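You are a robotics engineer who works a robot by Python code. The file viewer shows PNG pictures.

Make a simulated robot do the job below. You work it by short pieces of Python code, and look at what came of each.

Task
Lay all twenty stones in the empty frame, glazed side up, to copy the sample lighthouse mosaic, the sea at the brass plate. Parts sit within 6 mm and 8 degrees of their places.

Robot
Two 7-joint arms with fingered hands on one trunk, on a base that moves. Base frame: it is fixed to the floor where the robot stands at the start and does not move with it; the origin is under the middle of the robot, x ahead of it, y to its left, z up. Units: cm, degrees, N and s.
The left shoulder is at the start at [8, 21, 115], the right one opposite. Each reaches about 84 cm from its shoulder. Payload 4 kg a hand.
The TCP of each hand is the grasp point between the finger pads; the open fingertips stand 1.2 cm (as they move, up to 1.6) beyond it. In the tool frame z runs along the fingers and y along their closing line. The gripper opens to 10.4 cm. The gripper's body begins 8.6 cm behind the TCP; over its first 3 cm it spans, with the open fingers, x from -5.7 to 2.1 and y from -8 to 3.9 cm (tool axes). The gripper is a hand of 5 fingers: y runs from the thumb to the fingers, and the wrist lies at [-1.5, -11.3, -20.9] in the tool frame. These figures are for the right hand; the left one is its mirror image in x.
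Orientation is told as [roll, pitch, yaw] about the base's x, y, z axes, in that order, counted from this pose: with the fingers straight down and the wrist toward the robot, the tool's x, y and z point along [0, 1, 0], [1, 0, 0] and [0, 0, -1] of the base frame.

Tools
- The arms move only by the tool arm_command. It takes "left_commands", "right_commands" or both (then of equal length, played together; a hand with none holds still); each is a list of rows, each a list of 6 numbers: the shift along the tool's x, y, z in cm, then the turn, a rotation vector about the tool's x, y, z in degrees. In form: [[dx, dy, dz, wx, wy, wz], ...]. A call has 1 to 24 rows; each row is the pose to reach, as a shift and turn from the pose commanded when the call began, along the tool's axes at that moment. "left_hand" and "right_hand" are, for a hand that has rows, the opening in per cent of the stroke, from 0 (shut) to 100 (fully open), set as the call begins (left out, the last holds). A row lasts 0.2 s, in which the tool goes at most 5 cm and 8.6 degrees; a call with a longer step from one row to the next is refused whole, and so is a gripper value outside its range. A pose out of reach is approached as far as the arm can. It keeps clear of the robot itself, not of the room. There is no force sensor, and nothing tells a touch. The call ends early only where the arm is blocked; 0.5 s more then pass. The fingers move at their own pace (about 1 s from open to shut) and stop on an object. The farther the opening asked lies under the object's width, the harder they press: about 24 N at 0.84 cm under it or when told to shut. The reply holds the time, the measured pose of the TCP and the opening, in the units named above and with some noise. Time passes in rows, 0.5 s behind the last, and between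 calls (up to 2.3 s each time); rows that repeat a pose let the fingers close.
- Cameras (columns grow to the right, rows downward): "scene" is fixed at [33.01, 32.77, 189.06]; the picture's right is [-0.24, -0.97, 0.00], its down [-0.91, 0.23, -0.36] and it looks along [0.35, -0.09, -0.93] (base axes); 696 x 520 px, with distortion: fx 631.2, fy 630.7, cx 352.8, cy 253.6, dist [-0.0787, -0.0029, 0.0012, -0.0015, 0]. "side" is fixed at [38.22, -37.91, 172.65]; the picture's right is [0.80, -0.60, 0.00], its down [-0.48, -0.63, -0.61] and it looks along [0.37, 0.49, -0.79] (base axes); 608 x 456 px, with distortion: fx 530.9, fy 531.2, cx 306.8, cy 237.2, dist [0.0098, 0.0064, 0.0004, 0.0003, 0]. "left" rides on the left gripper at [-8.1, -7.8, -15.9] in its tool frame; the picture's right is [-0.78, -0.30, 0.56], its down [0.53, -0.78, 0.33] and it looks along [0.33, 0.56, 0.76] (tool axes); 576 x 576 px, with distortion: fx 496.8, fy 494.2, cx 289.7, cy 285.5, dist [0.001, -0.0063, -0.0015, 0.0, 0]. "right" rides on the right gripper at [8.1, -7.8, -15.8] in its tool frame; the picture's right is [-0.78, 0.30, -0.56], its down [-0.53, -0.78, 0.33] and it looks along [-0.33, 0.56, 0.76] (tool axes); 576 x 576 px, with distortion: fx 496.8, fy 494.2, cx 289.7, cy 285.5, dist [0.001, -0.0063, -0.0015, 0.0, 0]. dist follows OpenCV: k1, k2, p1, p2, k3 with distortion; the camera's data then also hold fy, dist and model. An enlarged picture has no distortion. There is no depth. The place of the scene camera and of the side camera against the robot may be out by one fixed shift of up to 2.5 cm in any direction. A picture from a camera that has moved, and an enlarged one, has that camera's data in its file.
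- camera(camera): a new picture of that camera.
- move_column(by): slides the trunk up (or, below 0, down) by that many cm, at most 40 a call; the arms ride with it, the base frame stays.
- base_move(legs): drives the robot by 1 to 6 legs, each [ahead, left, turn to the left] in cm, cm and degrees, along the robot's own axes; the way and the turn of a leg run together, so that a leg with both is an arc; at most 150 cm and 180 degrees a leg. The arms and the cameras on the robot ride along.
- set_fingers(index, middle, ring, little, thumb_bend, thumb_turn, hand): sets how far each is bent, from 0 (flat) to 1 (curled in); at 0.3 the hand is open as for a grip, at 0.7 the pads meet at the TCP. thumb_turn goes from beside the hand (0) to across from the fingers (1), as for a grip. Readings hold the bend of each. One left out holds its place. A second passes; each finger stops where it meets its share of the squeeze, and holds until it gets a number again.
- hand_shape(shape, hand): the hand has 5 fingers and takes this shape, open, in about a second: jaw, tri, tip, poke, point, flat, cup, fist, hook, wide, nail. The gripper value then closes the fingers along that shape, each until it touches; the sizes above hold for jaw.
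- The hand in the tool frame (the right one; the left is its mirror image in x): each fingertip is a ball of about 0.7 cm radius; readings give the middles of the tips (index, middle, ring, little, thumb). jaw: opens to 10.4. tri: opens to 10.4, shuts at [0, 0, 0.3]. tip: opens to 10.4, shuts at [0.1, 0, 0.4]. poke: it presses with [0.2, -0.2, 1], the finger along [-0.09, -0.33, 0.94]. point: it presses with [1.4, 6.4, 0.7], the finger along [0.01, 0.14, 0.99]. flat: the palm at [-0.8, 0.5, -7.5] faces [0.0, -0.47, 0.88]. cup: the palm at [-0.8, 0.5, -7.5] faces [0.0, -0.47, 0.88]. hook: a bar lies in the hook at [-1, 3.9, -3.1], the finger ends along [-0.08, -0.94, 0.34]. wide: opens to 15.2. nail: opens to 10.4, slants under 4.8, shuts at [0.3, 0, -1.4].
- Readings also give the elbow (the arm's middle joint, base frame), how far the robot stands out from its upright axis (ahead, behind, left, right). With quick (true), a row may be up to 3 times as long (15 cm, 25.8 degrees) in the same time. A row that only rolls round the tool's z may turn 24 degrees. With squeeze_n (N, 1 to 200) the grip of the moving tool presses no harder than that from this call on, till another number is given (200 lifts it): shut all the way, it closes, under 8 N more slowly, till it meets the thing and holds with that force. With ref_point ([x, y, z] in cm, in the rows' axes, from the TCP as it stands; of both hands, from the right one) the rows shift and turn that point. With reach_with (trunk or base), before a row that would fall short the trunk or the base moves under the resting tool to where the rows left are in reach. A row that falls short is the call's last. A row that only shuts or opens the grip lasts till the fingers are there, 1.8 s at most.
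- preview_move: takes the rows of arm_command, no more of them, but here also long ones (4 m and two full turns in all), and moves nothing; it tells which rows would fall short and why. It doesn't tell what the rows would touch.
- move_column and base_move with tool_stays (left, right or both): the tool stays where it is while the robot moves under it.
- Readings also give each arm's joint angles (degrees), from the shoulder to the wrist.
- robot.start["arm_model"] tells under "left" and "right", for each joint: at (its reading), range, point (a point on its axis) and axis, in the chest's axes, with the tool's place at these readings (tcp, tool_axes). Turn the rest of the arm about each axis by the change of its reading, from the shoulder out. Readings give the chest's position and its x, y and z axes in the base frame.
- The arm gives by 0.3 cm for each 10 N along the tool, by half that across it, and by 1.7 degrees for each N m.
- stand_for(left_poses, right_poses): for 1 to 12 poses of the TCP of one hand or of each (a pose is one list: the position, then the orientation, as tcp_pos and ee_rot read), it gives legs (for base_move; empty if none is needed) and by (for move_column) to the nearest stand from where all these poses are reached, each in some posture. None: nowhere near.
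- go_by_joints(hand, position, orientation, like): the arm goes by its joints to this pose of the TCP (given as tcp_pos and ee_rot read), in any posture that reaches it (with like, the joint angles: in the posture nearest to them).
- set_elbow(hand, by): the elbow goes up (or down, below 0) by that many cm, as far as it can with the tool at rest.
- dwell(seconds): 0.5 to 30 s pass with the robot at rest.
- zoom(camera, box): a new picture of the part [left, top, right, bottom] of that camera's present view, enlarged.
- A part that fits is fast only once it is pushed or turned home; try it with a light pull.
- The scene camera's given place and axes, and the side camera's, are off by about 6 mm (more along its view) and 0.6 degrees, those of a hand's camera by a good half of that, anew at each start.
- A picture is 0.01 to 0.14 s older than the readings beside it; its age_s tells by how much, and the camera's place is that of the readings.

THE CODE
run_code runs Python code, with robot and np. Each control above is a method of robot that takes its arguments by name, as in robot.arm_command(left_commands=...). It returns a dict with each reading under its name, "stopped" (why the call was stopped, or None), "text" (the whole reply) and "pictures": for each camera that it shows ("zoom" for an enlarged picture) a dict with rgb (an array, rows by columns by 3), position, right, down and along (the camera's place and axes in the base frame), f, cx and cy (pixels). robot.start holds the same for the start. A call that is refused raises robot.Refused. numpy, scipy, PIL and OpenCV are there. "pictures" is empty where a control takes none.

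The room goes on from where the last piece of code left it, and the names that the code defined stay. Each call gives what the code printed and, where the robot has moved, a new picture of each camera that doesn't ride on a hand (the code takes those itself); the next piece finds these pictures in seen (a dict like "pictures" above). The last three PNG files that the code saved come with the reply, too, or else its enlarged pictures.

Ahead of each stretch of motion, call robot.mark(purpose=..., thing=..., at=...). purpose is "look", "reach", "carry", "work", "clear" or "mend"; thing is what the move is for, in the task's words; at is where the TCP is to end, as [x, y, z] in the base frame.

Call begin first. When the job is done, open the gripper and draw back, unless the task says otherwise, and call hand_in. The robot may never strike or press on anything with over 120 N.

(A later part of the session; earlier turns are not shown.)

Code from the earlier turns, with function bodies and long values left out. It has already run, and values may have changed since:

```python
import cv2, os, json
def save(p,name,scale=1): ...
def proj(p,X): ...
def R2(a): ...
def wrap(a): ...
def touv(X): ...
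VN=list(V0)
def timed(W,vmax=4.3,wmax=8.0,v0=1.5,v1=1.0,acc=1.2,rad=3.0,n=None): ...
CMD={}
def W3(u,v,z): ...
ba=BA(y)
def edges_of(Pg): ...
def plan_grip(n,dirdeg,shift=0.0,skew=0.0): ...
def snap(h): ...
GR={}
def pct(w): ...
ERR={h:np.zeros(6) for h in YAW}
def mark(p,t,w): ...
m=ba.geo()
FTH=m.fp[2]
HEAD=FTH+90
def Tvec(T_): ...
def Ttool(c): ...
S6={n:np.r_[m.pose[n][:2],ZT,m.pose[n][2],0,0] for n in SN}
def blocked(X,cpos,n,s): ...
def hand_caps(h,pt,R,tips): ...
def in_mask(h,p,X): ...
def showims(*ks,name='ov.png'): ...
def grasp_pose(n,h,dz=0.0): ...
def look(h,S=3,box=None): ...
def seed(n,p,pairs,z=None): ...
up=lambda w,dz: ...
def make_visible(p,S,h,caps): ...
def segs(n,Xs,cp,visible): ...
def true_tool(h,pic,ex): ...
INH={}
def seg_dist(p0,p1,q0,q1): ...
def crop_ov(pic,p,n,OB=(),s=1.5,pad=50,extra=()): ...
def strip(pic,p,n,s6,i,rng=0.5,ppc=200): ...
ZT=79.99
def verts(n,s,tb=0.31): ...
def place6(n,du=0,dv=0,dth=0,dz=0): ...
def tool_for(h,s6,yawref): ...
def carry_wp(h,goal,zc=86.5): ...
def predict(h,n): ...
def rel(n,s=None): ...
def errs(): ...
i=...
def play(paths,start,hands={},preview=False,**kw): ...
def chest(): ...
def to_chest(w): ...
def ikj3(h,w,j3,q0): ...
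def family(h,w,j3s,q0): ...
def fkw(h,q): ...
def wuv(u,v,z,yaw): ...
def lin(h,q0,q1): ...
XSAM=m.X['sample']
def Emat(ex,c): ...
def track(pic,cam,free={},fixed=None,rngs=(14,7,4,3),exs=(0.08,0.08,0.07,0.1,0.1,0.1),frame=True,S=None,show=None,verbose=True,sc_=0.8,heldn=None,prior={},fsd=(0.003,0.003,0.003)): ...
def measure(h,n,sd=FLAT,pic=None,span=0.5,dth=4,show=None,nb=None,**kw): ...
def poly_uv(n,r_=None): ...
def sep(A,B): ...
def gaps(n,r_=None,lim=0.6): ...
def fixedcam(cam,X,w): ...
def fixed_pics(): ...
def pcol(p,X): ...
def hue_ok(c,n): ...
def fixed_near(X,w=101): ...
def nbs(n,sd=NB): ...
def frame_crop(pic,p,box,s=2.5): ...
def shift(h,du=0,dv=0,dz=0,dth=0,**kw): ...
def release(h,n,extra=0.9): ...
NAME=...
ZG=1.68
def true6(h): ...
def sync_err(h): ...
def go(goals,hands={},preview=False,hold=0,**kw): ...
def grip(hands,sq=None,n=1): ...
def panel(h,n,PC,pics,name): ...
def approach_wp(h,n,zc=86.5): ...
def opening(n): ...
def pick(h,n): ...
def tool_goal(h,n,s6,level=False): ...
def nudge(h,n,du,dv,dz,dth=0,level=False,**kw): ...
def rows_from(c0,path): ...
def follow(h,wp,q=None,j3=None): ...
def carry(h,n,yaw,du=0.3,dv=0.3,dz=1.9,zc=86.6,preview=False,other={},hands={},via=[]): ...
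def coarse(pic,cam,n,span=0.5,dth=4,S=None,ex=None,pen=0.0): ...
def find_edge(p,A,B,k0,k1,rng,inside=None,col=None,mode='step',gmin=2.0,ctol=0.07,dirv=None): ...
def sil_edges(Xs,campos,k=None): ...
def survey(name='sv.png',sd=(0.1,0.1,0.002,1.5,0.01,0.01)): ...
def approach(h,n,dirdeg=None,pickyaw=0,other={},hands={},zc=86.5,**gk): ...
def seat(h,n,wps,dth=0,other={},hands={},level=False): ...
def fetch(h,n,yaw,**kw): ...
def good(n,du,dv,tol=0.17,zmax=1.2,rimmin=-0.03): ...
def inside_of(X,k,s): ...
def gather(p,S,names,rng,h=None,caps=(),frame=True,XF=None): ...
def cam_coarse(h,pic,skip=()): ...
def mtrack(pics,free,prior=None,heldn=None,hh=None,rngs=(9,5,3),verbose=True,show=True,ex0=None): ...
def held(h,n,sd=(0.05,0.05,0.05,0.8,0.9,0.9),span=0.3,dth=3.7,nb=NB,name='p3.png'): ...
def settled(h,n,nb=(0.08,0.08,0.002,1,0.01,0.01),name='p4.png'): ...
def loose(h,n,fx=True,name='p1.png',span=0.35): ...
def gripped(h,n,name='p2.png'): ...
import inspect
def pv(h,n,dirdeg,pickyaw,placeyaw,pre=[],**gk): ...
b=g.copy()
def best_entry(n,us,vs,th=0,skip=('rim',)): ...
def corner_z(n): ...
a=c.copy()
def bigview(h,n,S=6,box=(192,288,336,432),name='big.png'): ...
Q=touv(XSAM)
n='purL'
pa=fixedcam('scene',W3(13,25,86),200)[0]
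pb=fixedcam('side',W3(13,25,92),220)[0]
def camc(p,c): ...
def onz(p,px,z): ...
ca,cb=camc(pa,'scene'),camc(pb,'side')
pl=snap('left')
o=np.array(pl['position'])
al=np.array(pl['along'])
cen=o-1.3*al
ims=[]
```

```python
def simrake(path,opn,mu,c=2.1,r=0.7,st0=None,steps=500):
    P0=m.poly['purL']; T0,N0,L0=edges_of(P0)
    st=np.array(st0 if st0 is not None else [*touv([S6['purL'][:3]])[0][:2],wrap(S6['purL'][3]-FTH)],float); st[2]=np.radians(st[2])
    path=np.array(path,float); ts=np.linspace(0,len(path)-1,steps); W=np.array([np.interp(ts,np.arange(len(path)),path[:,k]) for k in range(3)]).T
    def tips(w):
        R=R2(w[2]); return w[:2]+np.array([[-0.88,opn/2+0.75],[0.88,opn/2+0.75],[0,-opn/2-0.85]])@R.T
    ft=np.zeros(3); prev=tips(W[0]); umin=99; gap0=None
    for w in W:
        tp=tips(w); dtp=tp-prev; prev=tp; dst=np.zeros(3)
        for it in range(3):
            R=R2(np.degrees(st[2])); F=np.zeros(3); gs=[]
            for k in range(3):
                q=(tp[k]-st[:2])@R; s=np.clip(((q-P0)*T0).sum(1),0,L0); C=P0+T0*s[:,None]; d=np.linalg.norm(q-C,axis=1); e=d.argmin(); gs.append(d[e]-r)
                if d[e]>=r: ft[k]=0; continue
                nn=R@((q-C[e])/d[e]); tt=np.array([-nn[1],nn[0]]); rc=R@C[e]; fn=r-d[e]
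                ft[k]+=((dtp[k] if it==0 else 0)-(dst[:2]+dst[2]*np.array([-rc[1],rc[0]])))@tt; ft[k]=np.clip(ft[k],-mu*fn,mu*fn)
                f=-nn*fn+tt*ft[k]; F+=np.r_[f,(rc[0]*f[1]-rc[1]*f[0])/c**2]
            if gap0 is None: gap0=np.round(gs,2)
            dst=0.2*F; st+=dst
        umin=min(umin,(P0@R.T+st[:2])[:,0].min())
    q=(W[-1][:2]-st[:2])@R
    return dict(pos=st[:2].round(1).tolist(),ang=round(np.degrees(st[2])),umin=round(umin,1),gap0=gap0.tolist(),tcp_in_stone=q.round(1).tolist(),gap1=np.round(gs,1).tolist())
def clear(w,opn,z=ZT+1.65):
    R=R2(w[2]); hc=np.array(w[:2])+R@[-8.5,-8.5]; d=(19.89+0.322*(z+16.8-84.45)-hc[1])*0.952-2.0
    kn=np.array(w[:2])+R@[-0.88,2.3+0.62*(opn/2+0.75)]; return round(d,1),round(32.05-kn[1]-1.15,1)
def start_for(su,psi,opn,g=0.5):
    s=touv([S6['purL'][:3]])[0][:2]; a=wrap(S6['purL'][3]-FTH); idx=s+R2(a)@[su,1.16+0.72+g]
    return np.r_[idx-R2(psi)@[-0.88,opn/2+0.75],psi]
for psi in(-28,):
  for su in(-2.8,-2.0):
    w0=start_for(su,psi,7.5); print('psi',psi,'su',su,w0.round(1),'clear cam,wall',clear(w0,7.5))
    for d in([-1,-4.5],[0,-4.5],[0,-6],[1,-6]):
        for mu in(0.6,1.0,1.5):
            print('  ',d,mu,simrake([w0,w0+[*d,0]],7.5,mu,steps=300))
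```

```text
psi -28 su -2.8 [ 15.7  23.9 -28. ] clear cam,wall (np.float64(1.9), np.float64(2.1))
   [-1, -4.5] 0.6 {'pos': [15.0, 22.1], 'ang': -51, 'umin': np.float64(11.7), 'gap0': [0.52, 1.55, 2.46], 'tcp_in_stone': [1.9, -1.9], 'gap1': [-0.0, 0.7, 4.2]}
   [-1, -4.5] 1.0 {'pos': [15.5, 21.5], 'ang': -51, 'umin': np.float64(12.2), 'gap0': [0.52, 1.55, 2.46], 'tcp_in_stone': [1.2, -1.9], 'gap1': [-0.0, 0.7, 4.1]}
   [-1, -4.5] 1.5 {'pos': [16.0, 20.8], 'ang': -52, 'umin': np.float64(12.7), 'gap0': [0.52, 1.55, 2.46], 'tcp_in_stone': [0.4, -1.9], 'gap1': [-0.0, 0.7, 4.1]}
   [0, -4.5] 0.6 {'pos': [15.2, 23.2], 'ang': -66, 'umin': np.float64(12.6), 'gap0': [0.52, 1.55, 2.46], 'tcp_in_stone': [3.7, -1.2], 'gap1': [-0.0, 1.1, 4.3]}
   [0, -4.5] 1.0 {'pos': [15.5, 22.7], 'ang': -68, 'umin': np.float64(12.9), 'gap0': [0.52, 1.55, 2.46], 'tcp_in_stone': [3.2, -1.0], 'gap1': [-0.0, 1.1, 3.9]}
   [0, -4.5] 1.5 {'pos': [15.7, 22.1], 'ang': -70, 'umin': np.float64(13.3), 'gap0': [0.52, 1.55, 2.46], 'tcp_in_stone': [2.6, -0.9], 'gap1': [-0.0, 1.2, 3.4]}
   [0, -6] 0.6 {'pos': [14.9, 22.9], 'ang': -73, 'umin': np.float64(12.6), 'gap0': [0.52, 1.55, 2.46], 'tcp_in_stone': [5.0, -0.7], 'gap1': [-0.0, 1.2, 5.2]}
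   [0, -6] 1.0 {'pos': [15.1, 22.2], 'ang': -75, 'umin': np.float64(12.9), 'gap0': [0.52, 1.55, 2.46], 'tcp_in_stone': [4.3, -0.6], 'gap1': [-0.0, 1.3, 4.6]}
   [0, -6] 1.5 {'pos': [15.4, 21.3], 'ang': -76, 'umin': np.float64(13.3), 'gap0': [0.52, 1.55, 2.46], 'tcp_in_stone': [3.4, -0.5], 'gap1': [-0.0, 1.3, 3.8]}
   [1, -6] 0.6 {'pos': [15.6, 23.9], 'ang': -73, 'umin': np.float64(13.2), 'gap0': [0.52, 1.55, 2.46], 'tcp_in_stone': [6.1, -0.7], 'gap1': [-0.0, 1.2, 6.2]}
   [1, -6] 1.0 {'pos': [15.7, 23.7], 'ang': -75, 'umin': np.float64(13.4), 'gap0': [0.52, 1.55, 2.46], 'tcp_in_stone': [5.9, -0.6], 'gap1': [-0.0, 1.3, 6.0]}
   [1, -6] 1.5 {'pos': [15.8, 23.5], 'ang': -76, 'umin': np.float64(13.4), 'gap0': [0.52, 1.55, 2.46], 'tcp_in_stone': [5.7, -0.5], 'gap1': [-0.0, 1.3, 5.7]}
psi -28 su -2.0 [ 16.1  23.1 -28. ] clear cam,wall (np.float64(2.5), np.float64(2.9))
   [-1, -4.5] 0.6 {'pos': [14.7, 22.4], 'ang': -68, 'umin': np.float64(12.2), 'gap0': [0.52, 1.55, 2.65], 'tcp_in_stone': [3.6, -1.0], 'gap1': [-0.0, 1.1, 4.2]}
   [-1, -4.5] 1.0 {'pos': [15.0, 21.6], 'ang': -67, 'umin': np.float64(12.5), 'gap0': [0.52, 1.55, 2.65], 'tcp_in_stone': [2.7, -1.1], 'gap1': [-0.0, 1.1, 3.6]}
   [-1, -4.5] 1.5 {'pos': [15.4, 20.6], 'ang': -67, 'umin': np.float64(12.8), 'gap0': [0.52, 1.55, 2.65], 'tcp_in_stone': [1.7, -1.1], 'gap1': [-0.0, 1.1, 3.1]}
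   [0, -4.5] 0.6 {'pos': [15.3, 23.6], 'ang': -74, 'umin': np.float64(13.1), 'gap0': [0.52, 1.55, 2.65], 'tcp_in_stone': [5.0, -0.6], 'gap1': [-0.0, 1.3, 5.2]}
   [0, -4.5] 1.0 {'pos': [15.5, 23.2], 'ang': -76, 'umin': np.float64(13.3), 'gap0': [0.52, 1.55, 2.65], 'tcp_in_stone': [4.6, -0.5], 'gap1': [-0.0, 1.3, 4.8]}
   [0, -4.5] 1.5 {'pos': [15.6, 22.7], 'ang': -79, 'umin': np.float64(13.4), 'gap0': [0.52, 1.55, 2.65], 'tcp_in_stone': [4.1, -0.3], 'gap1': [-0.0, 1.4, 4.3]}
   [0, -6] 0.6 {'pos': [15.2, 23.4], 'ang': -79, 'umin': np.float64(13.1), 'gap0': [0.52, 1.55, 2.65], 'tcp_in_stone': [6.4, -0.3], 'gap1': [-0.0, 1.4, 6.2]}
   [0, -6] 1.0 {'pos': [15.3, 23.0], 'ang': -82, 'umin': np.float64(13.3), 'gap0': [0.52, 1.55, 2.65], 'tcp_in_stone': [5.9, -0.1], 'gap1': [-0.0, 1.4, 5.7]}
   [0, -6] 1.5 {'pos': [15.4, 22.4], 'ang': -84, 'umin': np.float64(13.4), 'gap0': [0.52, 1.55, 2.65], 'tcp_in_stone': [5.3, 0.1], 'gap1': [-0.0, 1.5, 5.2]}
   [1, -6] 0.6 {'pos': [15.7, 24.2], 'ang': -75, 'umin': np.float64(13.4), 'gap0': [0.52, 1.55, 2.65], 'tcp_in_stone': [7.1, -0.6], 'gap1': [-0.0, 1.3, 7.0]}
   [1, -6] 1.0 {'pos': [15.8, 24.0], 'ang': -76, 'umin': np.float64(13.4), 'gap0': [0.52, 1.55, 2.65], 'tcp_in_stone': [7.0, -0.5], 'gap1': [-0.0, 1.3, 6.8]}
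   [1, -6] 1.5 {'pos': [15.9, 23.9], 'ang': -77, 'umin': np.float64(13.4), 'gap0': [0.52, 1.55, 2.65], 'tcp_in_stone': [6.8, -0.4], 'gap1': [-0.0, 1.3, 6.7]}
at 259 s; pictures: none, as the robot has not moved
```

```python
def nudge_start(su,psi,opn,g=0.55):
    s=touv([S6['purL'][:3]])[0][:2]; a=wrap(S6['purL'][3]-FTH); mid=s+R2(a)@[su,-1.3-0.72-g]
    return np.r_[mid-R2(psi)@[0.88,opn/2+0.75],psi]
for su in(1.8,2.2):
    w0=nudge_start(su,-20,2.6); print('su',su,w0.round(1),clear(w0,2.6))
    for d in([[1.5,0.3],[3.0,1.3]],[[1.7,0.2],[3.4,1.0]],[[1.8,0.0],[3.6,0.6]]):
        for mu in(0.4,0.8,1.5):
            print('  ',d,mu,simrake([w0]+[w0+[*x,0] for x in d],2.6,mu,steps=300))
```

```text
su 1.8 [ 13.1  20.3 -20. ] (np.float64(6.7), np.float64(6.9))
   [[1.5, 0.3], [3.0, 1.3]] 0.4 {'pos': [17.3, 25.7], 'ang': -28, 'umin': np.float64(13.3), 'gap0': [1.82, 0.57, 4.32], 'tcp_in_stone': [0.8, -4.1], 'gap1': [0.3, -0.0, 4.3]}
   [[1.5, 0.3], [3.0, 1.3]] 0.8 {'pos': [17.3, 25.7], 'ang': -28, 'umin': np.float64(13.3), 'gap0': [1.82, 0.57, 4.32], 'tcp_in_stone': [0.8, -4.1], 'gap1': [0.3, -0.0, 4.3]}
   [[1.5, 0.3], [3.0, 1.3]] 1.5 {'pos': [17.3, 25.7], 'ang': -28, 'umin': np.float64(13.3), 'gap0': [1.82, 0.57, 4.32], 'tcp_in_stone': [0.8, -4.1], 'gap1': [0.3, -0.0, 4.3]}
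   [[1.7, 0.2], [3.4, 1.0]] 0.4 {'pos': [17.4, 25.4], 'ang': -25, 'umin': np.float64(13.2), 'gap0': [1.82, 0.57, 4.32], 'tcp_in_stone': [0.9, -4.1], 'gap1': [0.2, -0.0, 4.3]}
   [[1.7, 0.2], [3.4, 1.0]] 0.8 {'pos': [17.6, 25.3], 'ang': -22, 'umin': np.float64(13.3), 'gap0': [1.82, 0.57, 4.32], 'tcp_in_stone': [0.5, -4.1], 'gap1': [0.1, -0.0, 4.2]}
   [[1.7, 0.2], [3.4, 1.0]] 1.5 {'pos': [17.6, 25.2], 'ang': -22, 'umin': np.float64(13.3), 'gap0': [1.82, 0.57, 4.32], 'tcp_in_stone': [0.4, -4.1], 'gap1': [0.1, -0.0, 4.2]}
   [[1.8, 0.0], [3.6, 0.6]] 0.4 {'pos': [17.3, 25.2], 'ang': -26, 'umin': np.float64(13.2), 'gap0': [1.82, 0.57, 4.32], 'tcp_in_stone': [1.3, -4.1], 'gap1': [0.2, -0.0, 4.3]}
   [[1.8, 0.0], [3.6, 0.6]] 0.8 {'pos': [17.6, 25.0], 'ang': -22, 'umin': np.float64(13.2), 'gap0': [1.82, 0.57, 4.32], 'tcp_in_stone': [0.7, -4.1], 'gap1': [0.1, -0.0, 4.2]}
   [[1.8, 0.0], [3.6, 0.6]] 1.5 {'pos': [17.7, 24.8], 'ang': -20, 'umin': np.float64(13.2), 'gap0': [1.82, 0.57, 4.32], 'tcp_in_stone': [0.3, -4.0], 'gap1': [0.0, -0.0, 4.2]}
su 2.2 [ 13.3  20.  -20. ] (np.float64(7.1), np.float64(7.3))
   [[1.5, 0.3], [3.0, 1.3]] 0.4 {'pos': [17.1, 25.5], 'ang': -28, 'umin': np.float64(13.1), 'gap0': [1.81, 0.56, 4.43], 'tcp_in_stone': [1.2, -4.1], 'gap1': [0.3, -0.0, 4.3]}
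   [[1.5, 0.3], [3.0, 1.3]] 0.8 {'pos': [17.1, 25.5], 'ang': -28, 'umin': np.float64(13.1), 'gap0': [1.81, 0.56, 4.43], 'tcp_in_stone': [1.3, -4.1], 'gap1': [0.3, -0.0, 4.3]}
   [[1.5, 0.3], [3.0, 1.3]] 1.5 {'pos': [17.1, 25.5], 'ang': -28, 'umin': np.float64(13.1), 'gap0': [1.81, 0.56, 4.43], 'tcp_in_stone': [1.3, -4.1], 'gap1': [0.3, -0.0, 4.3]}
   [[1.7, 0.2], [3.4, 1.0]] 0.4 {'pos': [17.2, 25.3], 'ang': -25, 'umin': np.float64(13.1), 'gap0': [1.81, 0.56, 4.43], 'tcp_in_stone': [1.4, -4.1], 'gap1': [0.2, -0.0, 4.3]}
   [[1.7, 0.2], [3.4, 1.0]] 0.8 {'pos': [17.4, 25.1], 'ang': -23, 'umin': np.float64(13.2), 'gap0': [1.81, 0.56, 4.43], 'tcp_in_stone': [1.0, -4.1], 'gap1': [0.1, -0.0, 4.3]}
   [[1.7, 0.2], [3.4, 1.0]] 1.5 {'pos': [17.4, 25.1], 'ang': -22, 'umin': np.float64(13.2), 'gap0': [1.81, 0.56, 4.43], 'tcp_in_stone': [0.9, -4.1], 'gap1': [0.1, -0.0, 4.2]}
   [[1.8, 0.0], [3.6, 0.6]] 0.4 {'pos': [17.1, 25.1], 'ang': -27, 'umin': np.float64(13.1), 'gap0': [1.81, 0.56, 4.43], 'tcp_in_stone': [1.9, -4.2], 'gap1': [0.2, -0.0, 4.3]}
   [[1.8, 0.0], [3.6, 0.6]] 0.8 {'pos': [17.3, 24.9], 'ang': -24, 'umin': np.float64(13.1), 'gap0': [1.81, 0.56, 4.43], 'tcp_in_stone': [1.4, -4.1], 'gap1': [0.2, -0.0, 4.3]}
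   [[1.8, 0.0], [3.6, 0.6]] 1.5 {'pos': [17.4, 24.7], 'ang': -22, 'umin': np.float64(13.2), 'gap0': [1.81, 0.56, 4.43], 'tcp_in_stone': [1.1, -4.1], 'gap1': [0.1, -0.0, 4.2]}
at 259 s; pictures: none, as the robot has not moved
```

```python
h='right'; n='purL'; ERR[h]=np.clip(ERR[h],-0.1,0.1)*[1,1,0.5,0.5,0.5,0.5]
w0=nudge_start(2.0,-20,2.6); print(w0.round(2))
c=CMD[h]+ERR[h]; a=c.copy(); a[2]=86.5
wp=[a,wuv(13.8,13.0,86.5,-14),wuv(w0[0]+0.1,w0[1]-0.5,86.0,-20),wuv(w0[0],w0[1],ZT+1.75+2.2,-20)]
kw=dict(wmax=8.45,v0=1.8,v1=1.2,acc=1.6,rad=2.2)
P_=np.array(timed([c]+wp,**kw)); print(np.c_[touv(P_[:,:3]),P_[:,3]-HEAD].round(1))
t=go({h:wp+[wuv(w0[0],w0[1],ZT+1.75,-20),wuv(17.5,25.1,ZT+1.68,-22)]},preview=True,**kw); print(t)
if 'every row' in t:
    mark('reach',NAME[n],wp[-1]); go({h:wp},**kw)
    GR[n]=plan_grip(n,0); GR[n]['pickyaw']=-22; loose(h,n); survey()
```

```text
[ 13.18  20.13 -20.  ]
[[ -0.4   9.1  85.5   0.4]
 [  2.1   9.8  86.5  -2.2]
 [  5.9  10.9  86.5  -6.1]
 [  9.8  11.9  86.5  -9.9]
 [ 13.3  13.5  86.5 -14.1]
 [ 13.5  17.3  86.2 -17.9]
 [ 13.2  19.8  85.2 -20. ]
 [ 13.2  20.1  83.9 -20. ]]
every row is in reach
right rows 8 off [-0.03  0.02 -0.19  0.25  0.07 -0.15] q [15, 81, -98, 54, 51, -63, 73] elb [ 31. -13. 111.] t 261.5
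  coarse purL 0.43 [ 0.    0.06 -1.8 ]
  right [ 0.02 -0.07  0.07] purL:10/0.3 sample:4/0.5;  scene  purL:7/0.1;  side  purL:26/0.2;
   purL change [ 0.01 -0.1  -0.    1.52  0.   -0.  ]
purL tcp over counter 3.84 hand off grasp [-5.2   1.45  2.16 44.51  0.04 -0.19]
  purR [ 0.05 -0.1   1.89] {'oran': 0.31, 'yelR': 0.13, 'redT': -0.04, 'rimR': 0.05, 'rimT': 0.07}
  teaL [-0.1  -0.06  0.49] {'teaM': 0.09, 'bluL': 0.2, 'grnL': 0.21, 'rimL': 0.01, 'rimB': 0.03}
  teaM [-0.08 -0.13  0.24] {'teaL': 0.09, 'teaR': -0.01, 'bluL': 0.34, 'grnL': 0.08, 'grnD': 0.15, 'bluR': 0.16, 'rimB': -0.03}
  teaR [-0.16 -0.09 -0.77] {'teaM': -0.01, 'grnD': 0.16, 'bluR': -0.0, 'rimR': 0.25, 'rimB': -0.01}
  bluL [-0.09  0.05  0.26] {'teaL': 0.2, 'teaM': 0.34, 'grnL': 0.22, 'pnkL': -0.06, 'rimL': 0.02}
  grnL [-0.02 -0.15  1.02] {'teaL': 0.21, 'teaM': 0.08, 'bluL': 0.22, 'pnkL': 0.16, 'grnD': 0.09, 'whiB': -0.06}
  pnkL [-0.11 -0.11  0.01] {'bluL': -0.06, 'grnL': 0.16, 'skyL': 0.08, 'whiB': 0.07, 'redQ': 0.09, 'rimL': 0.01}
  skyL [-0.03 -0.14  0.26] {'pnkL': 0.08, 'redQ': -0.0, 'whiS': -0.04, 'yelL': 0.1, 'oran': 0.1, 'rimL': 0.09}
  grnD [-0.01 -0.05  1.55] {'teaM': 0.15, 'teaR': 0.16, 'grnL': 0.09, 'whiB': -0.05, 'bluR': -0.05, 'pnkR': 0.04}
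  whiB [-0.14 -0.27  1.5 ] {'grnL': -0.06, 'pnkL': 0.07, 'grnD': -0.05, 'redQ': 0.04, 'pnkR': 0.08}
  redQ [-0.15 -0.28  0.22] {'pnkL': 0.09, 'skyL': -0.0, 'whiB': 0.04, 'whiS': 0.08, 'pnkR': 0.08, 'skyR': 0.12}
  whiS [-0.17 -0.27 -0.74] {'skyL': -0.04, 'redQ': 0.08, 'yelL': 0.27, 'skyR': 0.1, 'oran': 0.06, 'yelR': 0.21}
  bluR [-0.14 -0.09  1.79] {'teaM': 0.16, 'teaR': -0.0, 'grnD': -0.05, 'pnkR': 0.09, 'rimR': 0.2}
  pnkR [-0.17 -0.06  0.61] {'grnD': 0.04, 'whiB': 0.08, 'redQ': 0.08, 'bluR': 0.09, 'skyR': -0.02, 'rimR': 0.27}
  yelL [-0.01 -0.11  0.81] {'skyL': 0.1, 'whiS': 0.27, 'oran': 0.06, 'redT': 0.2, 'rimL': 0.08}
  skyR [-0.15 -0.19  0.38] {'redQ': 0.12, 'whiS': 0.1, 'pnkR': -0.02, 'oran': 0.05, 'yelR': 0.08, 'rimR': 0.26}
  oran [-0.06 -0.3   0.44] {'purR': 0.31, 'skyL': 0.1, 'whiS': 0.06, 'yelL': 0.06, 'skyR': 0.05, 'yelR': 0.07, 'redT': 0.35}
  yelR [-0.09 -0.17  1.22] {'purR': 0.13, 'whiS': 0.21, 'skyR': 0.08, 'oran': 0.07, 'rimR': 0.17}
  redT [-0.06  0.05  4.53] {'purR': -0.04, 'yelL': 0.2, 'oran': 0.35, 'rimT': 0.11}
at 261 s; pictures: scene, side, p1.png, sv.png
```

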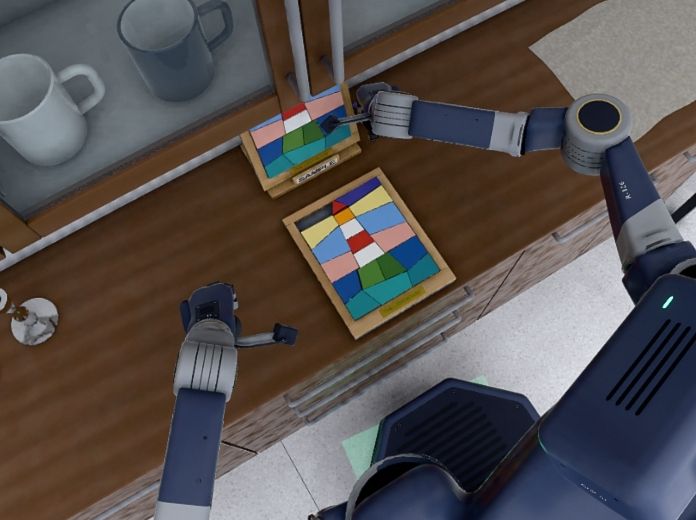

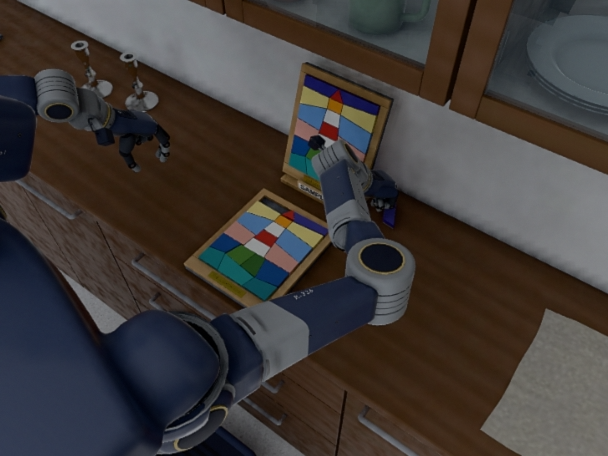

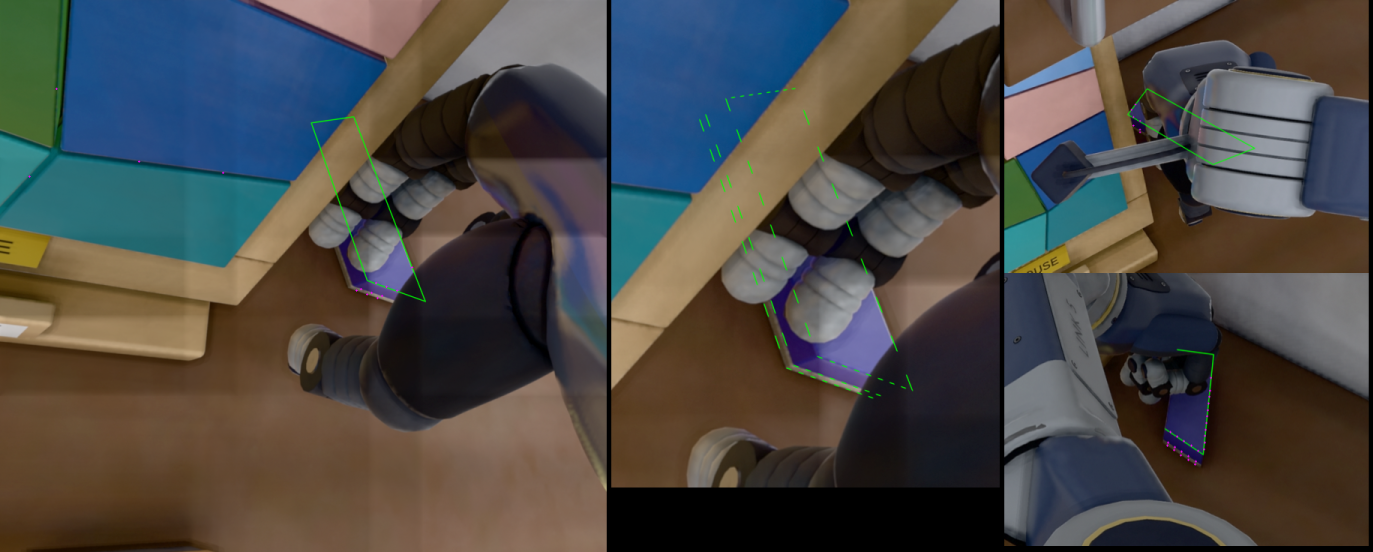

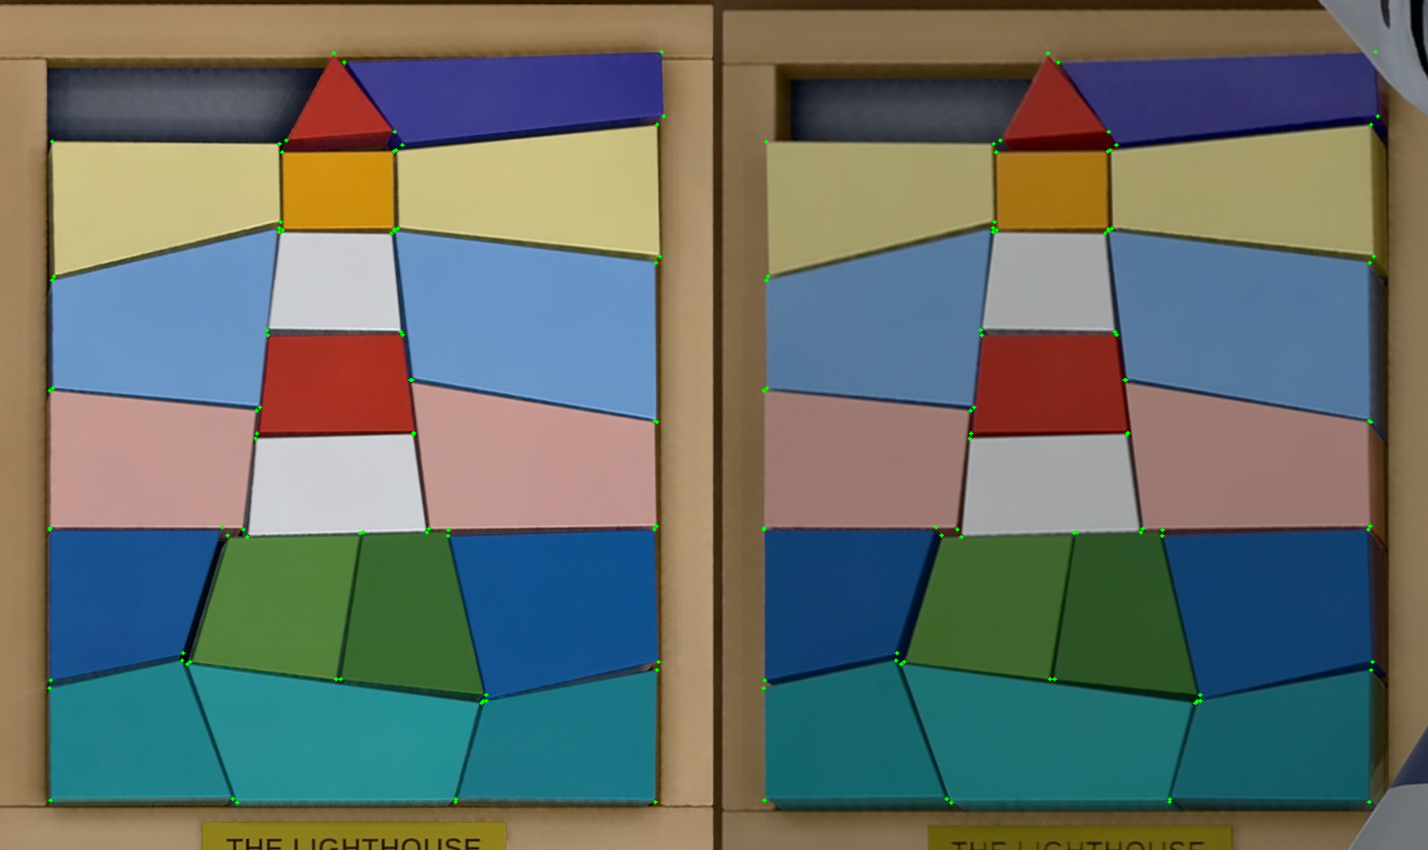

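```python
h='right'; n='purL'; print(GR[n]); opn=GR[n]['w']+1.5
w0=nudge_start(2.0,-20,opn); d=[[1.8,0.1],[3.6,0.8]]
res=simrake([w0]+[w0+[*x,0] for x in d],opn,1.0,steps=300); print(w0.round(2),res)
zn=ZT+1.72; e=w0[:2]+d[-1]; gp=res['pos']; print('clear',clear([gp[0],gp[1]-0.2,-21],opn))
wp=[wuv(w0[0]-0.15,w0[1]-0.05,zn+0.9,-20),wuv(w0[0]-0.15,w0[1]-0.05,zn,-20)]+[wuv(w0[0]+x[0],w0[1]+x[1],zn,-20) for x in d]+[wuv(e[0]-0.1,e[1]-0.3,zn+2.3,-20),wuv(gp[0]-0.05,gp[1]-0.3,ZT+ZG+2.4,-21)]
kw=dict(vmax=1.1,v0=1.0,v1=0.8,acc=1.0,rad=0.3)
P_=np.array(timed([CMD[h]+ERR[h]]+wp,**kw)); Q=touv(P_[:,:3]); Q[:,2]-=ZT; print(Q.round(2))
print(go({h:wp},preview=True,**kw))
```

```text
{'c': array([-0.        , -0.04700718]), 'rel': np.float64(0.0), 'w': np.float64(2.421506079183114), 'wedge': np.float64(1.348878736769434), 's': np.float64(0.0), 'marg': (np.float64(-4.5), np.float64(3.8)), 'pickyaw': -22}
[ 12.99  19.52 -20.  ] {'pos': [17.6, 25.0], 'ang': -21, 'umin': np.float64(13.3), 'gap0': [1.82, 0.57, 5.56], 'tcp_in_stone': [0.7, -4.7], 'gap1': [0.1, -0.0, 5.5]}
clear (np.float64(2.3), np.float64(2.1))
[[12.99 19.71  3.08]
 [12.84 19.47  2.12]
 [13.57 19.52  1.72]
 [14.58 19.6   1.72]
 [15.55 19.91  1.72]
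 [16.49 20.27  1.78]
 [16.54 20.18  2.76]
 [16.5  20.05  3.77]
 [16.69 20.89  4.03]
 [16.91 21.89  4.04]
 [17.14 22.88  4.06]
 [17.36 23.88  4.07]
 [17.55 24.7   4.08]]
every row is in reach
at 261 s; pictures: scene, side
```

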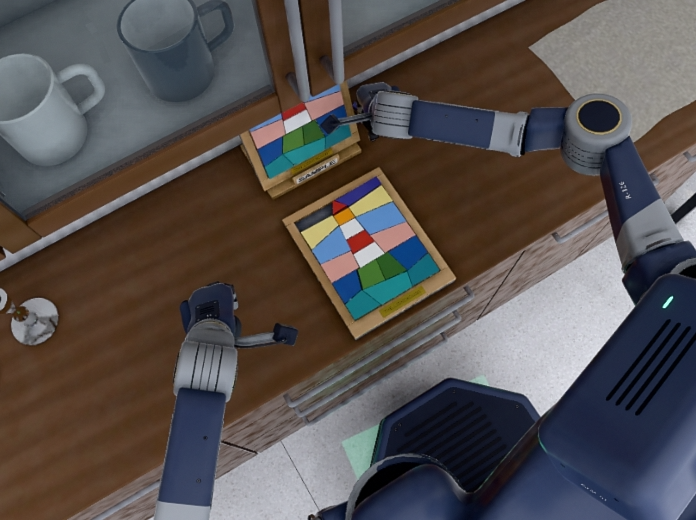

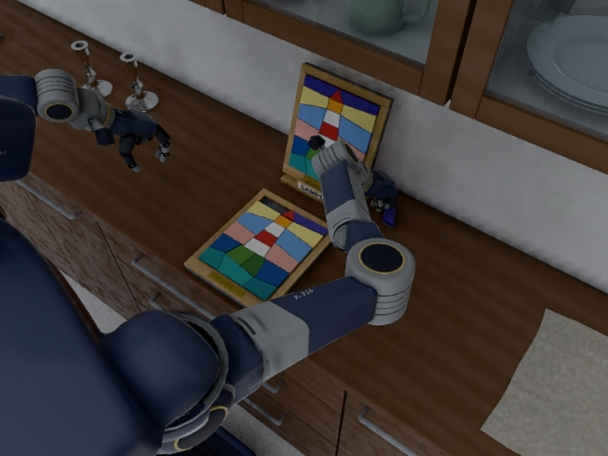

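```python
mark('work',NAME[n],wp[-1]); go({h:wp},hands={h:opening(n)},**kw)
S6[n][:2]=W3(gp[0],gp[1],0)[:2]; S6[n][3]=FTH-23
p=look(h); S6[n]=coarse(p,h,n,0.9,9); print(touv([S6[n][:3]]),wrap(S6[n][3]-FTH))
loose(h,n); print(touv([S6[n][:3]]),wrap(S6[n][3]-FTH))
g=grasp_pose(n,h); print('clear',clear([*touv([g[:3]])[0][:2],g[3]-HEAD],opn))
```

```text
right rows 13 off [ 0.04  0.12  0.06 -0.17  0.24  0.04] q [12, 81, -96, 39, 57, -58, 61] elb [ 30. -12. 110.] t 264.4
  coarse purL 0.28 [ 0.87 -0.09 -9.  ]
[[17.94069829 25.80555861 79.98987541]] -32.0
  coarse purL 0.36 [-0.09  0.   -1.8 ]
  right [-0.14 -0.19  0.14] purL:22/0.4;  scene  purL:36/0.5;  side  purL:49/0.5;
   purL change [-0.05 -0.11 -0.   -7.04  0.   -0.  ]
purL tcp over counter 4.30 hand off grasp [-1.09  0.04  2.62 19.63  0.24 -0.07]
[[18.00674895 25.63572519 79.98960752]] -40.84283085990148
clear (np.float64(-2.3), np.float64(1.7))
at 264 s; pictures: scene, side, p1.png
```

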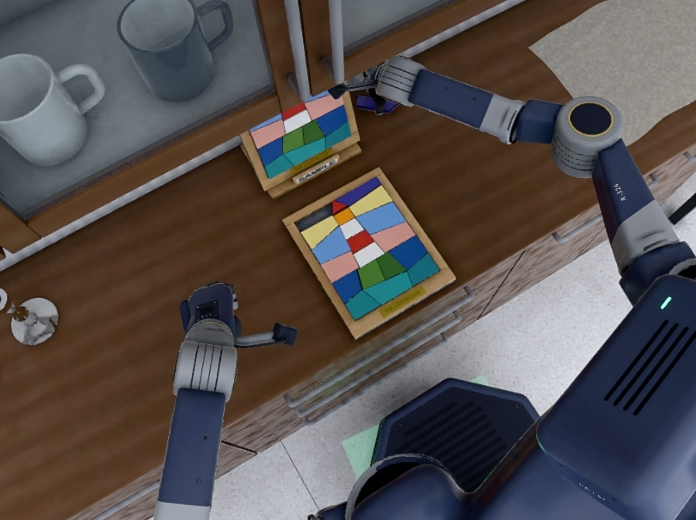

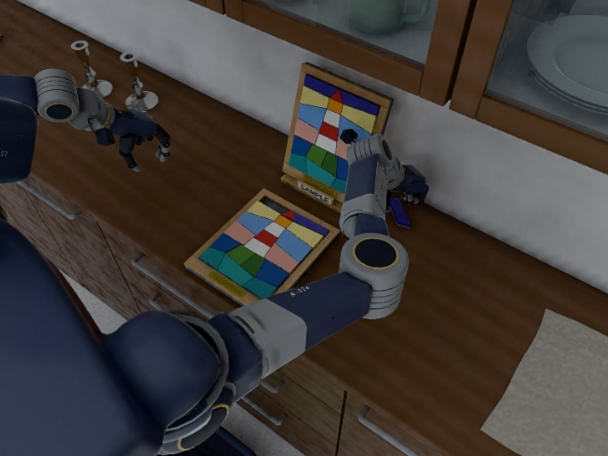

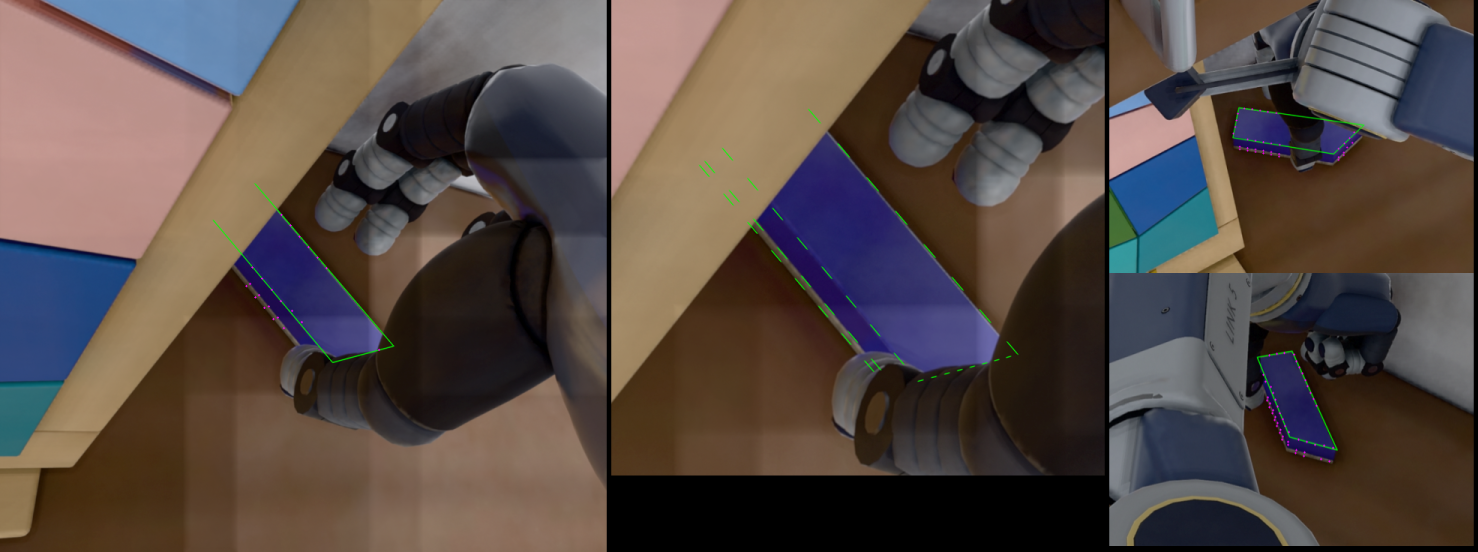

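```python
st_prev=[16.14,24.68,-63.5]
for c_ in(3.0,3.6,4.2):
    print(c_,simrake([w0]+[w0+[*x,0] for x in d],opn,1.0,c=c_,st0=st_prev,steps=300))
print('hand',touv([true6(h)[:3]]).round(2),true6(h)[3]-HEAD)
for psi,su in((-22,-1.8),(-24,-1.6),(-20,-2.0)):
    for op2 in(opn,5.0):
        w1=start_for(su,psi,op2,g=0.45); print(psi,su,op2,w1.round(2),clear(w1,op2))
        for dd in([-1.6,-2.2],[-2.0,-2.0]):
            print('    ',dd,simrake([w1,w1+[*dd,0]],op2,1.0,c=3.7,steps=250))
```

```text
3.0 {'pos': [18.2, 25.0], 'ang': -33, 'umin': np.float64(13.4), 'gap0': [1.79, 0.55, 5.56], 'tcp_in_stone': [1.3, -4.8], 'gap1': [0.4, -0.0, 5.6]}
3.6 {'pos': [18.4, 25.1], 'ang': -40, 'umin': np.float64(13.4), 'gap0': [1.79, 0.55, 5.56], 'tcp_in_stone': [1.7, -4.8], 'gap1': [0.6, -0.0, 5.5]}
4.2 {'pos': [18.6, 25.2], 'ang': -45, 'umin': np.float64(13.4), 'gap0': [1.79, 0.55, 5.56], 'tcp_in_stone': [2.0, -4.8], 'gap1': [0.8, -0.0, 5.3]}
hand [[17.62 24.57 84.29]] -21.21473239609663
-22 -1.8 3.921506079183114 [ 17.97  25.73 -22.  ] (np.float64(1.2), np.float64(1.1))
     [-1.6, -2.2] {'pos': [17.1, 24.0], 'ang': -29, 'umin': np.float64(13.2), 'gap0': [0.47, 1.03, 0.63], 'tcp_in_stone': [-0.5, -0.7], 'gap1': [-0.0, 0.2, 1.6]}
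     [-2.0, -2.0] {'pos': [16.7, 24.2], 'ang': -26, 'umin': np.float64(12.8), 'gap0': [0.47, 1.03, 0.63], 'tcp_in_stone': [-0.5, -0.8], 'gap1': [-0.0, 0.1, 1.6]}
-22 -1.8 5.0 [ 17.77  25.23 -22.  ] (np.float64(1.7), np.float64(1.3))
     [-1.6, -2.2] {'pos': [17.1, 24.0], 'ang': -29, 'umin': np.float64(13.2), 'gap0': [0.47, 1.03, 1.65], 'tcp_in_stone': [-0.4, -1.3], 'gap1': [-0.0, 0.2, 2.6]}
     [-2.0, -2.0] {'pos': [16.7, 24.2], 'ang': -26, 'umin': np.float64(12.8), 'gap0': [0.47, 1.03, 1.65], 'tcp_in_stone': [-0.4, -1.3], 'gap1': [-0.0, 0.1, 2.7]}
-24 -1.6 3.921506079183114 [ 18.02  25.61 -24.  ] (np.float64(0.9), np.float64(1.3))
     [-1.6, -2.2] {'pos': [17.1, 23.9], 'ang': -30, 'umin': np.float64(13.2), 'gap0': [0.47, 0.98, 0.72], 'tcp_in_stone': [-0.3, -0.8], 'gap1': [-0.0, 0.2, 1.6]}
     [-2.0, -2.0] {'pos': [16.7, 24.2], 'ang': -27, 'umin': np.float64(12.7), 'gap0': [0.47, 0.98, 0.72], 'tcp_in_stone': [-0.3, -0.8], 'gap1': [-0.0, 0.1, 1.7]}
-24 -1.6 5.0 [ 17.8   25.12 -24.  ] (np.float64(1.4), np.float64(1.5))
     [-1.6, -2.2] {'pos': [17.1, 23.9], 'ang': -30, 'umin': np.float64(13.2), 'gap0': [0.47, 0.98, 1.75], 'tcp_in_stone': [-0.3, -1.3], 'gap1': [-0.0, 0.2, 2.7]}
     [-2.0, -2.0] {'pos': [16.7, 24.2], 'ang': -27, 'umin': np.float64(12.7), 'gap0': [0.47, 0.98, 1.75], 'tcp_in_stone': [-0.3, -1.3], 'gap1': [-0.0, 0.1, 2.7]}
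-20 -2.0 3.921506079183114 [ 17.92  25.86 -20.  ] (np.float64(1.4), np.float64(1.0))
     [-1.6, -2.2] {'pos': [17.2, 24.0], 'ang': -28, 'umin': np.float64(13.2), 'gap0': [0.47, 1.09, 0.54], 'tcp_in_stone': [-0.6, -0.7], 'gap1': [-0.0, 0.2, 1.6]}
     [-2.0, -2.0] {'pos': [16.8, 24.3], 'ang': -25, 'umin': np.float64(12.8), 'gap0': [0.47, 1.09, 0.54], 'tcp_in_stone': [-0.6, -0.8], 'gap1': [-0.0, 0.2, 1.6]}
-20 -2.0 5.0 [ 17.73  25.35 -20.  ] (np.float64(1.9), np.float64(1.2))
     [-1.6, -2.2] {'pos': [17.2, 24.0], 'ang': -28, 'umin': np.float64(13.2), 'gap0': [0.47, 1.09, 1.54], 'tcp_in_stone': [-0.5, -1.2], 'gap1': [-0.0, 0.2, 2.6]}
     [-2.0, -2.0] {'pos': [16.8, 24.3], 'ang': -25, 'umin': np.float64(12.8), 'gap0': [0.47, 1.09, 1.54], 'tcp_in_stone': [-0.6, -1.3], 'gap1': [-0.0, 0.2, 2.7]}
at 264 s; pictures: none, as the robot has not moved
```

```python
loose(h,n,name=None); print(touv([S6[n][:3]]),wrap(S6[n][3]-FTH))
op2=5.2; w1=start_for(-1.8,-22,op2,g=0.5); print(w1.round(2),clear(w1,op2))
res=simrake([w1,w1+[-1.9,-1.9,0]],op2,1.0,c=3.7,steps=250); print(res)
zn=ZT+1.72
wp=[wuv(w1[0],w1[1],zn+1.5,-22),wuv(w1[0],w1[1],zn,-22),wuv(w1[0]-1.9,w1[1]-1.9,zn,-23)]
kw=dict(vmax=0.9,v0=0.9,v1=0.5,acc=1.0,rad=0.2)
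P_=np.array(timed([CMD[h]+ERR[h]]+wp,**kw)); Q=touv(P_[:,:3]); Q[:,2]-=ZT; print(Q.round(2))
t=go({h:wp},preview=True,**kw); print(t)
if 'every row' in t and min(clear(w1,op2))>1.0 and abs(w1[1]-25.15)<0.4:
    mark('reach',NAME[n],wp[-1]); go({h:wp},hands={h:pct(op2)},**kw)
    S6[n][:2]=W3(*res['pos'],0)[:2]; S6[n][3]=FTH+res['ang']
    p=look(h); S6[n]=coarse(p,h,n,0.7,7); loose(h,n); print(touv([S6[n][:3]]),wrap(S6[n][3]-FTH))
```

```text
coarse purL 0.75 [-0.24 -0.33 -0.6 ]
  right [-0.    0.02  0.08] purL:34/0.3;  scene  purL:26/0.2;  side  purL:45/0.5;
purL tcp over counter 4.23 hand off grasp [-0.74  0.67  2.55 20.24  0.21  0.04]
[[18.31415352 25.33470959 79.98956176]] -41.41803920905767
[ 18.1   24.87 -22.  ] (np.float64(2.0), np.float64(1.6))
{'pos': [17.2, 24.0], 'ang': -28, 'umin': np.float64(13.2), 'gap0': [0.52, 1.1, 1.75], 'tcp_in_stone': [-0.3, -1.4], 'gap1': [-0.0, 0.2, 2.9]}
[[17.83 24.84  3.62]
 [18.1  24.87  2.9 ]
 [18.1  24.87  2.11]
 [17.77 24.54  1.72]
 [17.21 23.98  1.72]
 [16.65 23.43  1.72]
 [16.2  22.97  1.72]]
every row is in reach
right rows 7 off [-0.04 -0.07 -0.09  0.15 -0.24  0.15] q [13, 79, -97, 44, 52, -58, 69] elb [ 31. -12. 109.] t 266.2
  coarse purL 0.65 [0.18 0.45 1.8 ]
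  coarse purL 0.61 [-0.03 -0.03  0.6 ]
  right [-0.07 -0.08  0.13] purL:33/0.6 sample:3/2.6;  scene  purL:15/0.1;  side  purL:39/0.4;
   purL change [ 0.04 -0.18 -0.    0.7   0.    0.  ]
purL tcp over counter 1.79 hand off grasp [-1.53  0.2   0.11  2.69 -0.36  0.07]
[[17.00400496 24.28973799 79.98941058]] -25.50480902831373
at 266 s; pictures: scene, side, p1.png
```

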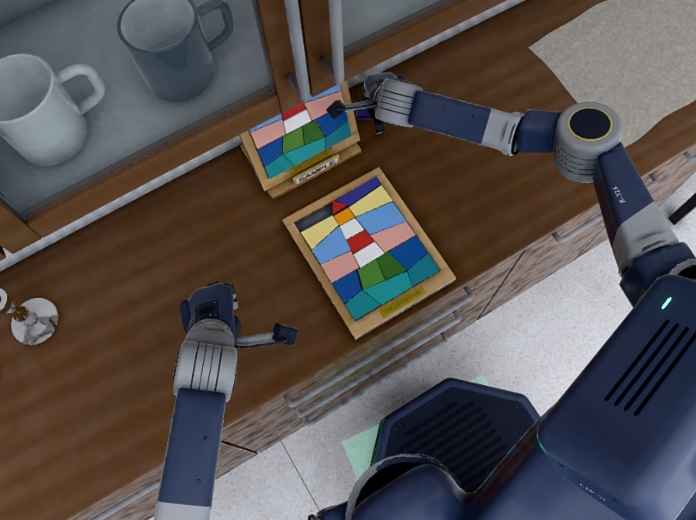

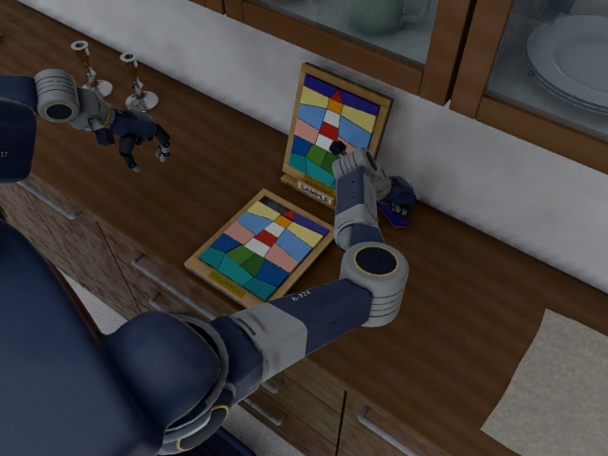

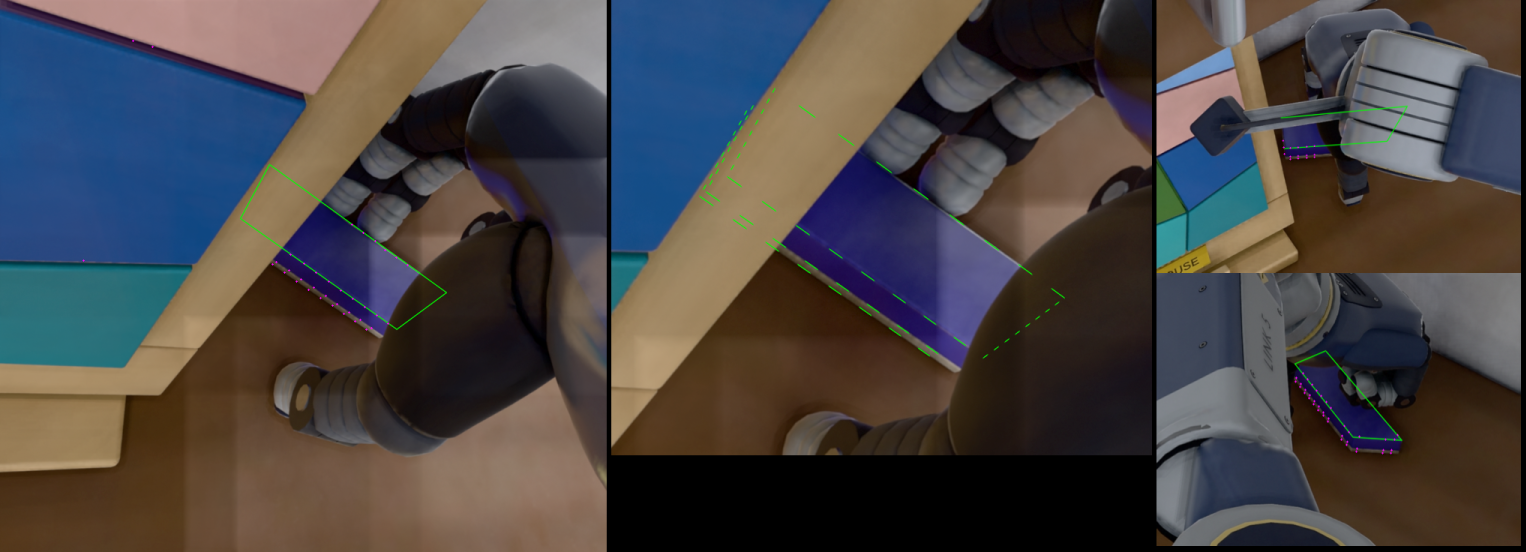

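```python
GR[n]['zg']=1.76; g=grasp_pose(n,h); cur=true6(h); g[:2]=cur[:2]+(g[:2]-cur[:2])*0.85; g[3]=HEAD-24.5
print('clear',clear([*touv([g[:3]])[0][:2],g[3]-HEAD],2.4))
mark('reach',NAME[n],g); go({h:[g]},hands={h:0},hold=3,squeeze_n=8,vmax=0.9,v0=0.9,v1=0.5)
a=true6(h); S6[n][:2]=a[:2]-R2(S6[n][3])@GR[n]['c']
gripped(h,n); print(Tvec(INH[h]).round(2))
```

```text
clear (np.float64(2.3), np.float64(3.3))
right rows 2 off [ 0.18  0.06 -0.29 -0.09 -0.13  0.08] q [10, 78, -97, 37, 53, -57, 67] elb [ 29. -12. 110.] t 267.7
  coarse purL 0.17 [-0.3  -0.42 -0.6 ]
  scene  ;
purL IN HAND [-0.08 -1.55  1.46] tips [[0.85, 1.34, 0.53], [-0.77, 1.49, 0.41], [0.03, -2.2, 0.23]] span-w 1.19
[  -0.08   -1.55    1.46 -179.09   -0.13    0.08]
at 268 s; pictures: scene, side, p2.png
```

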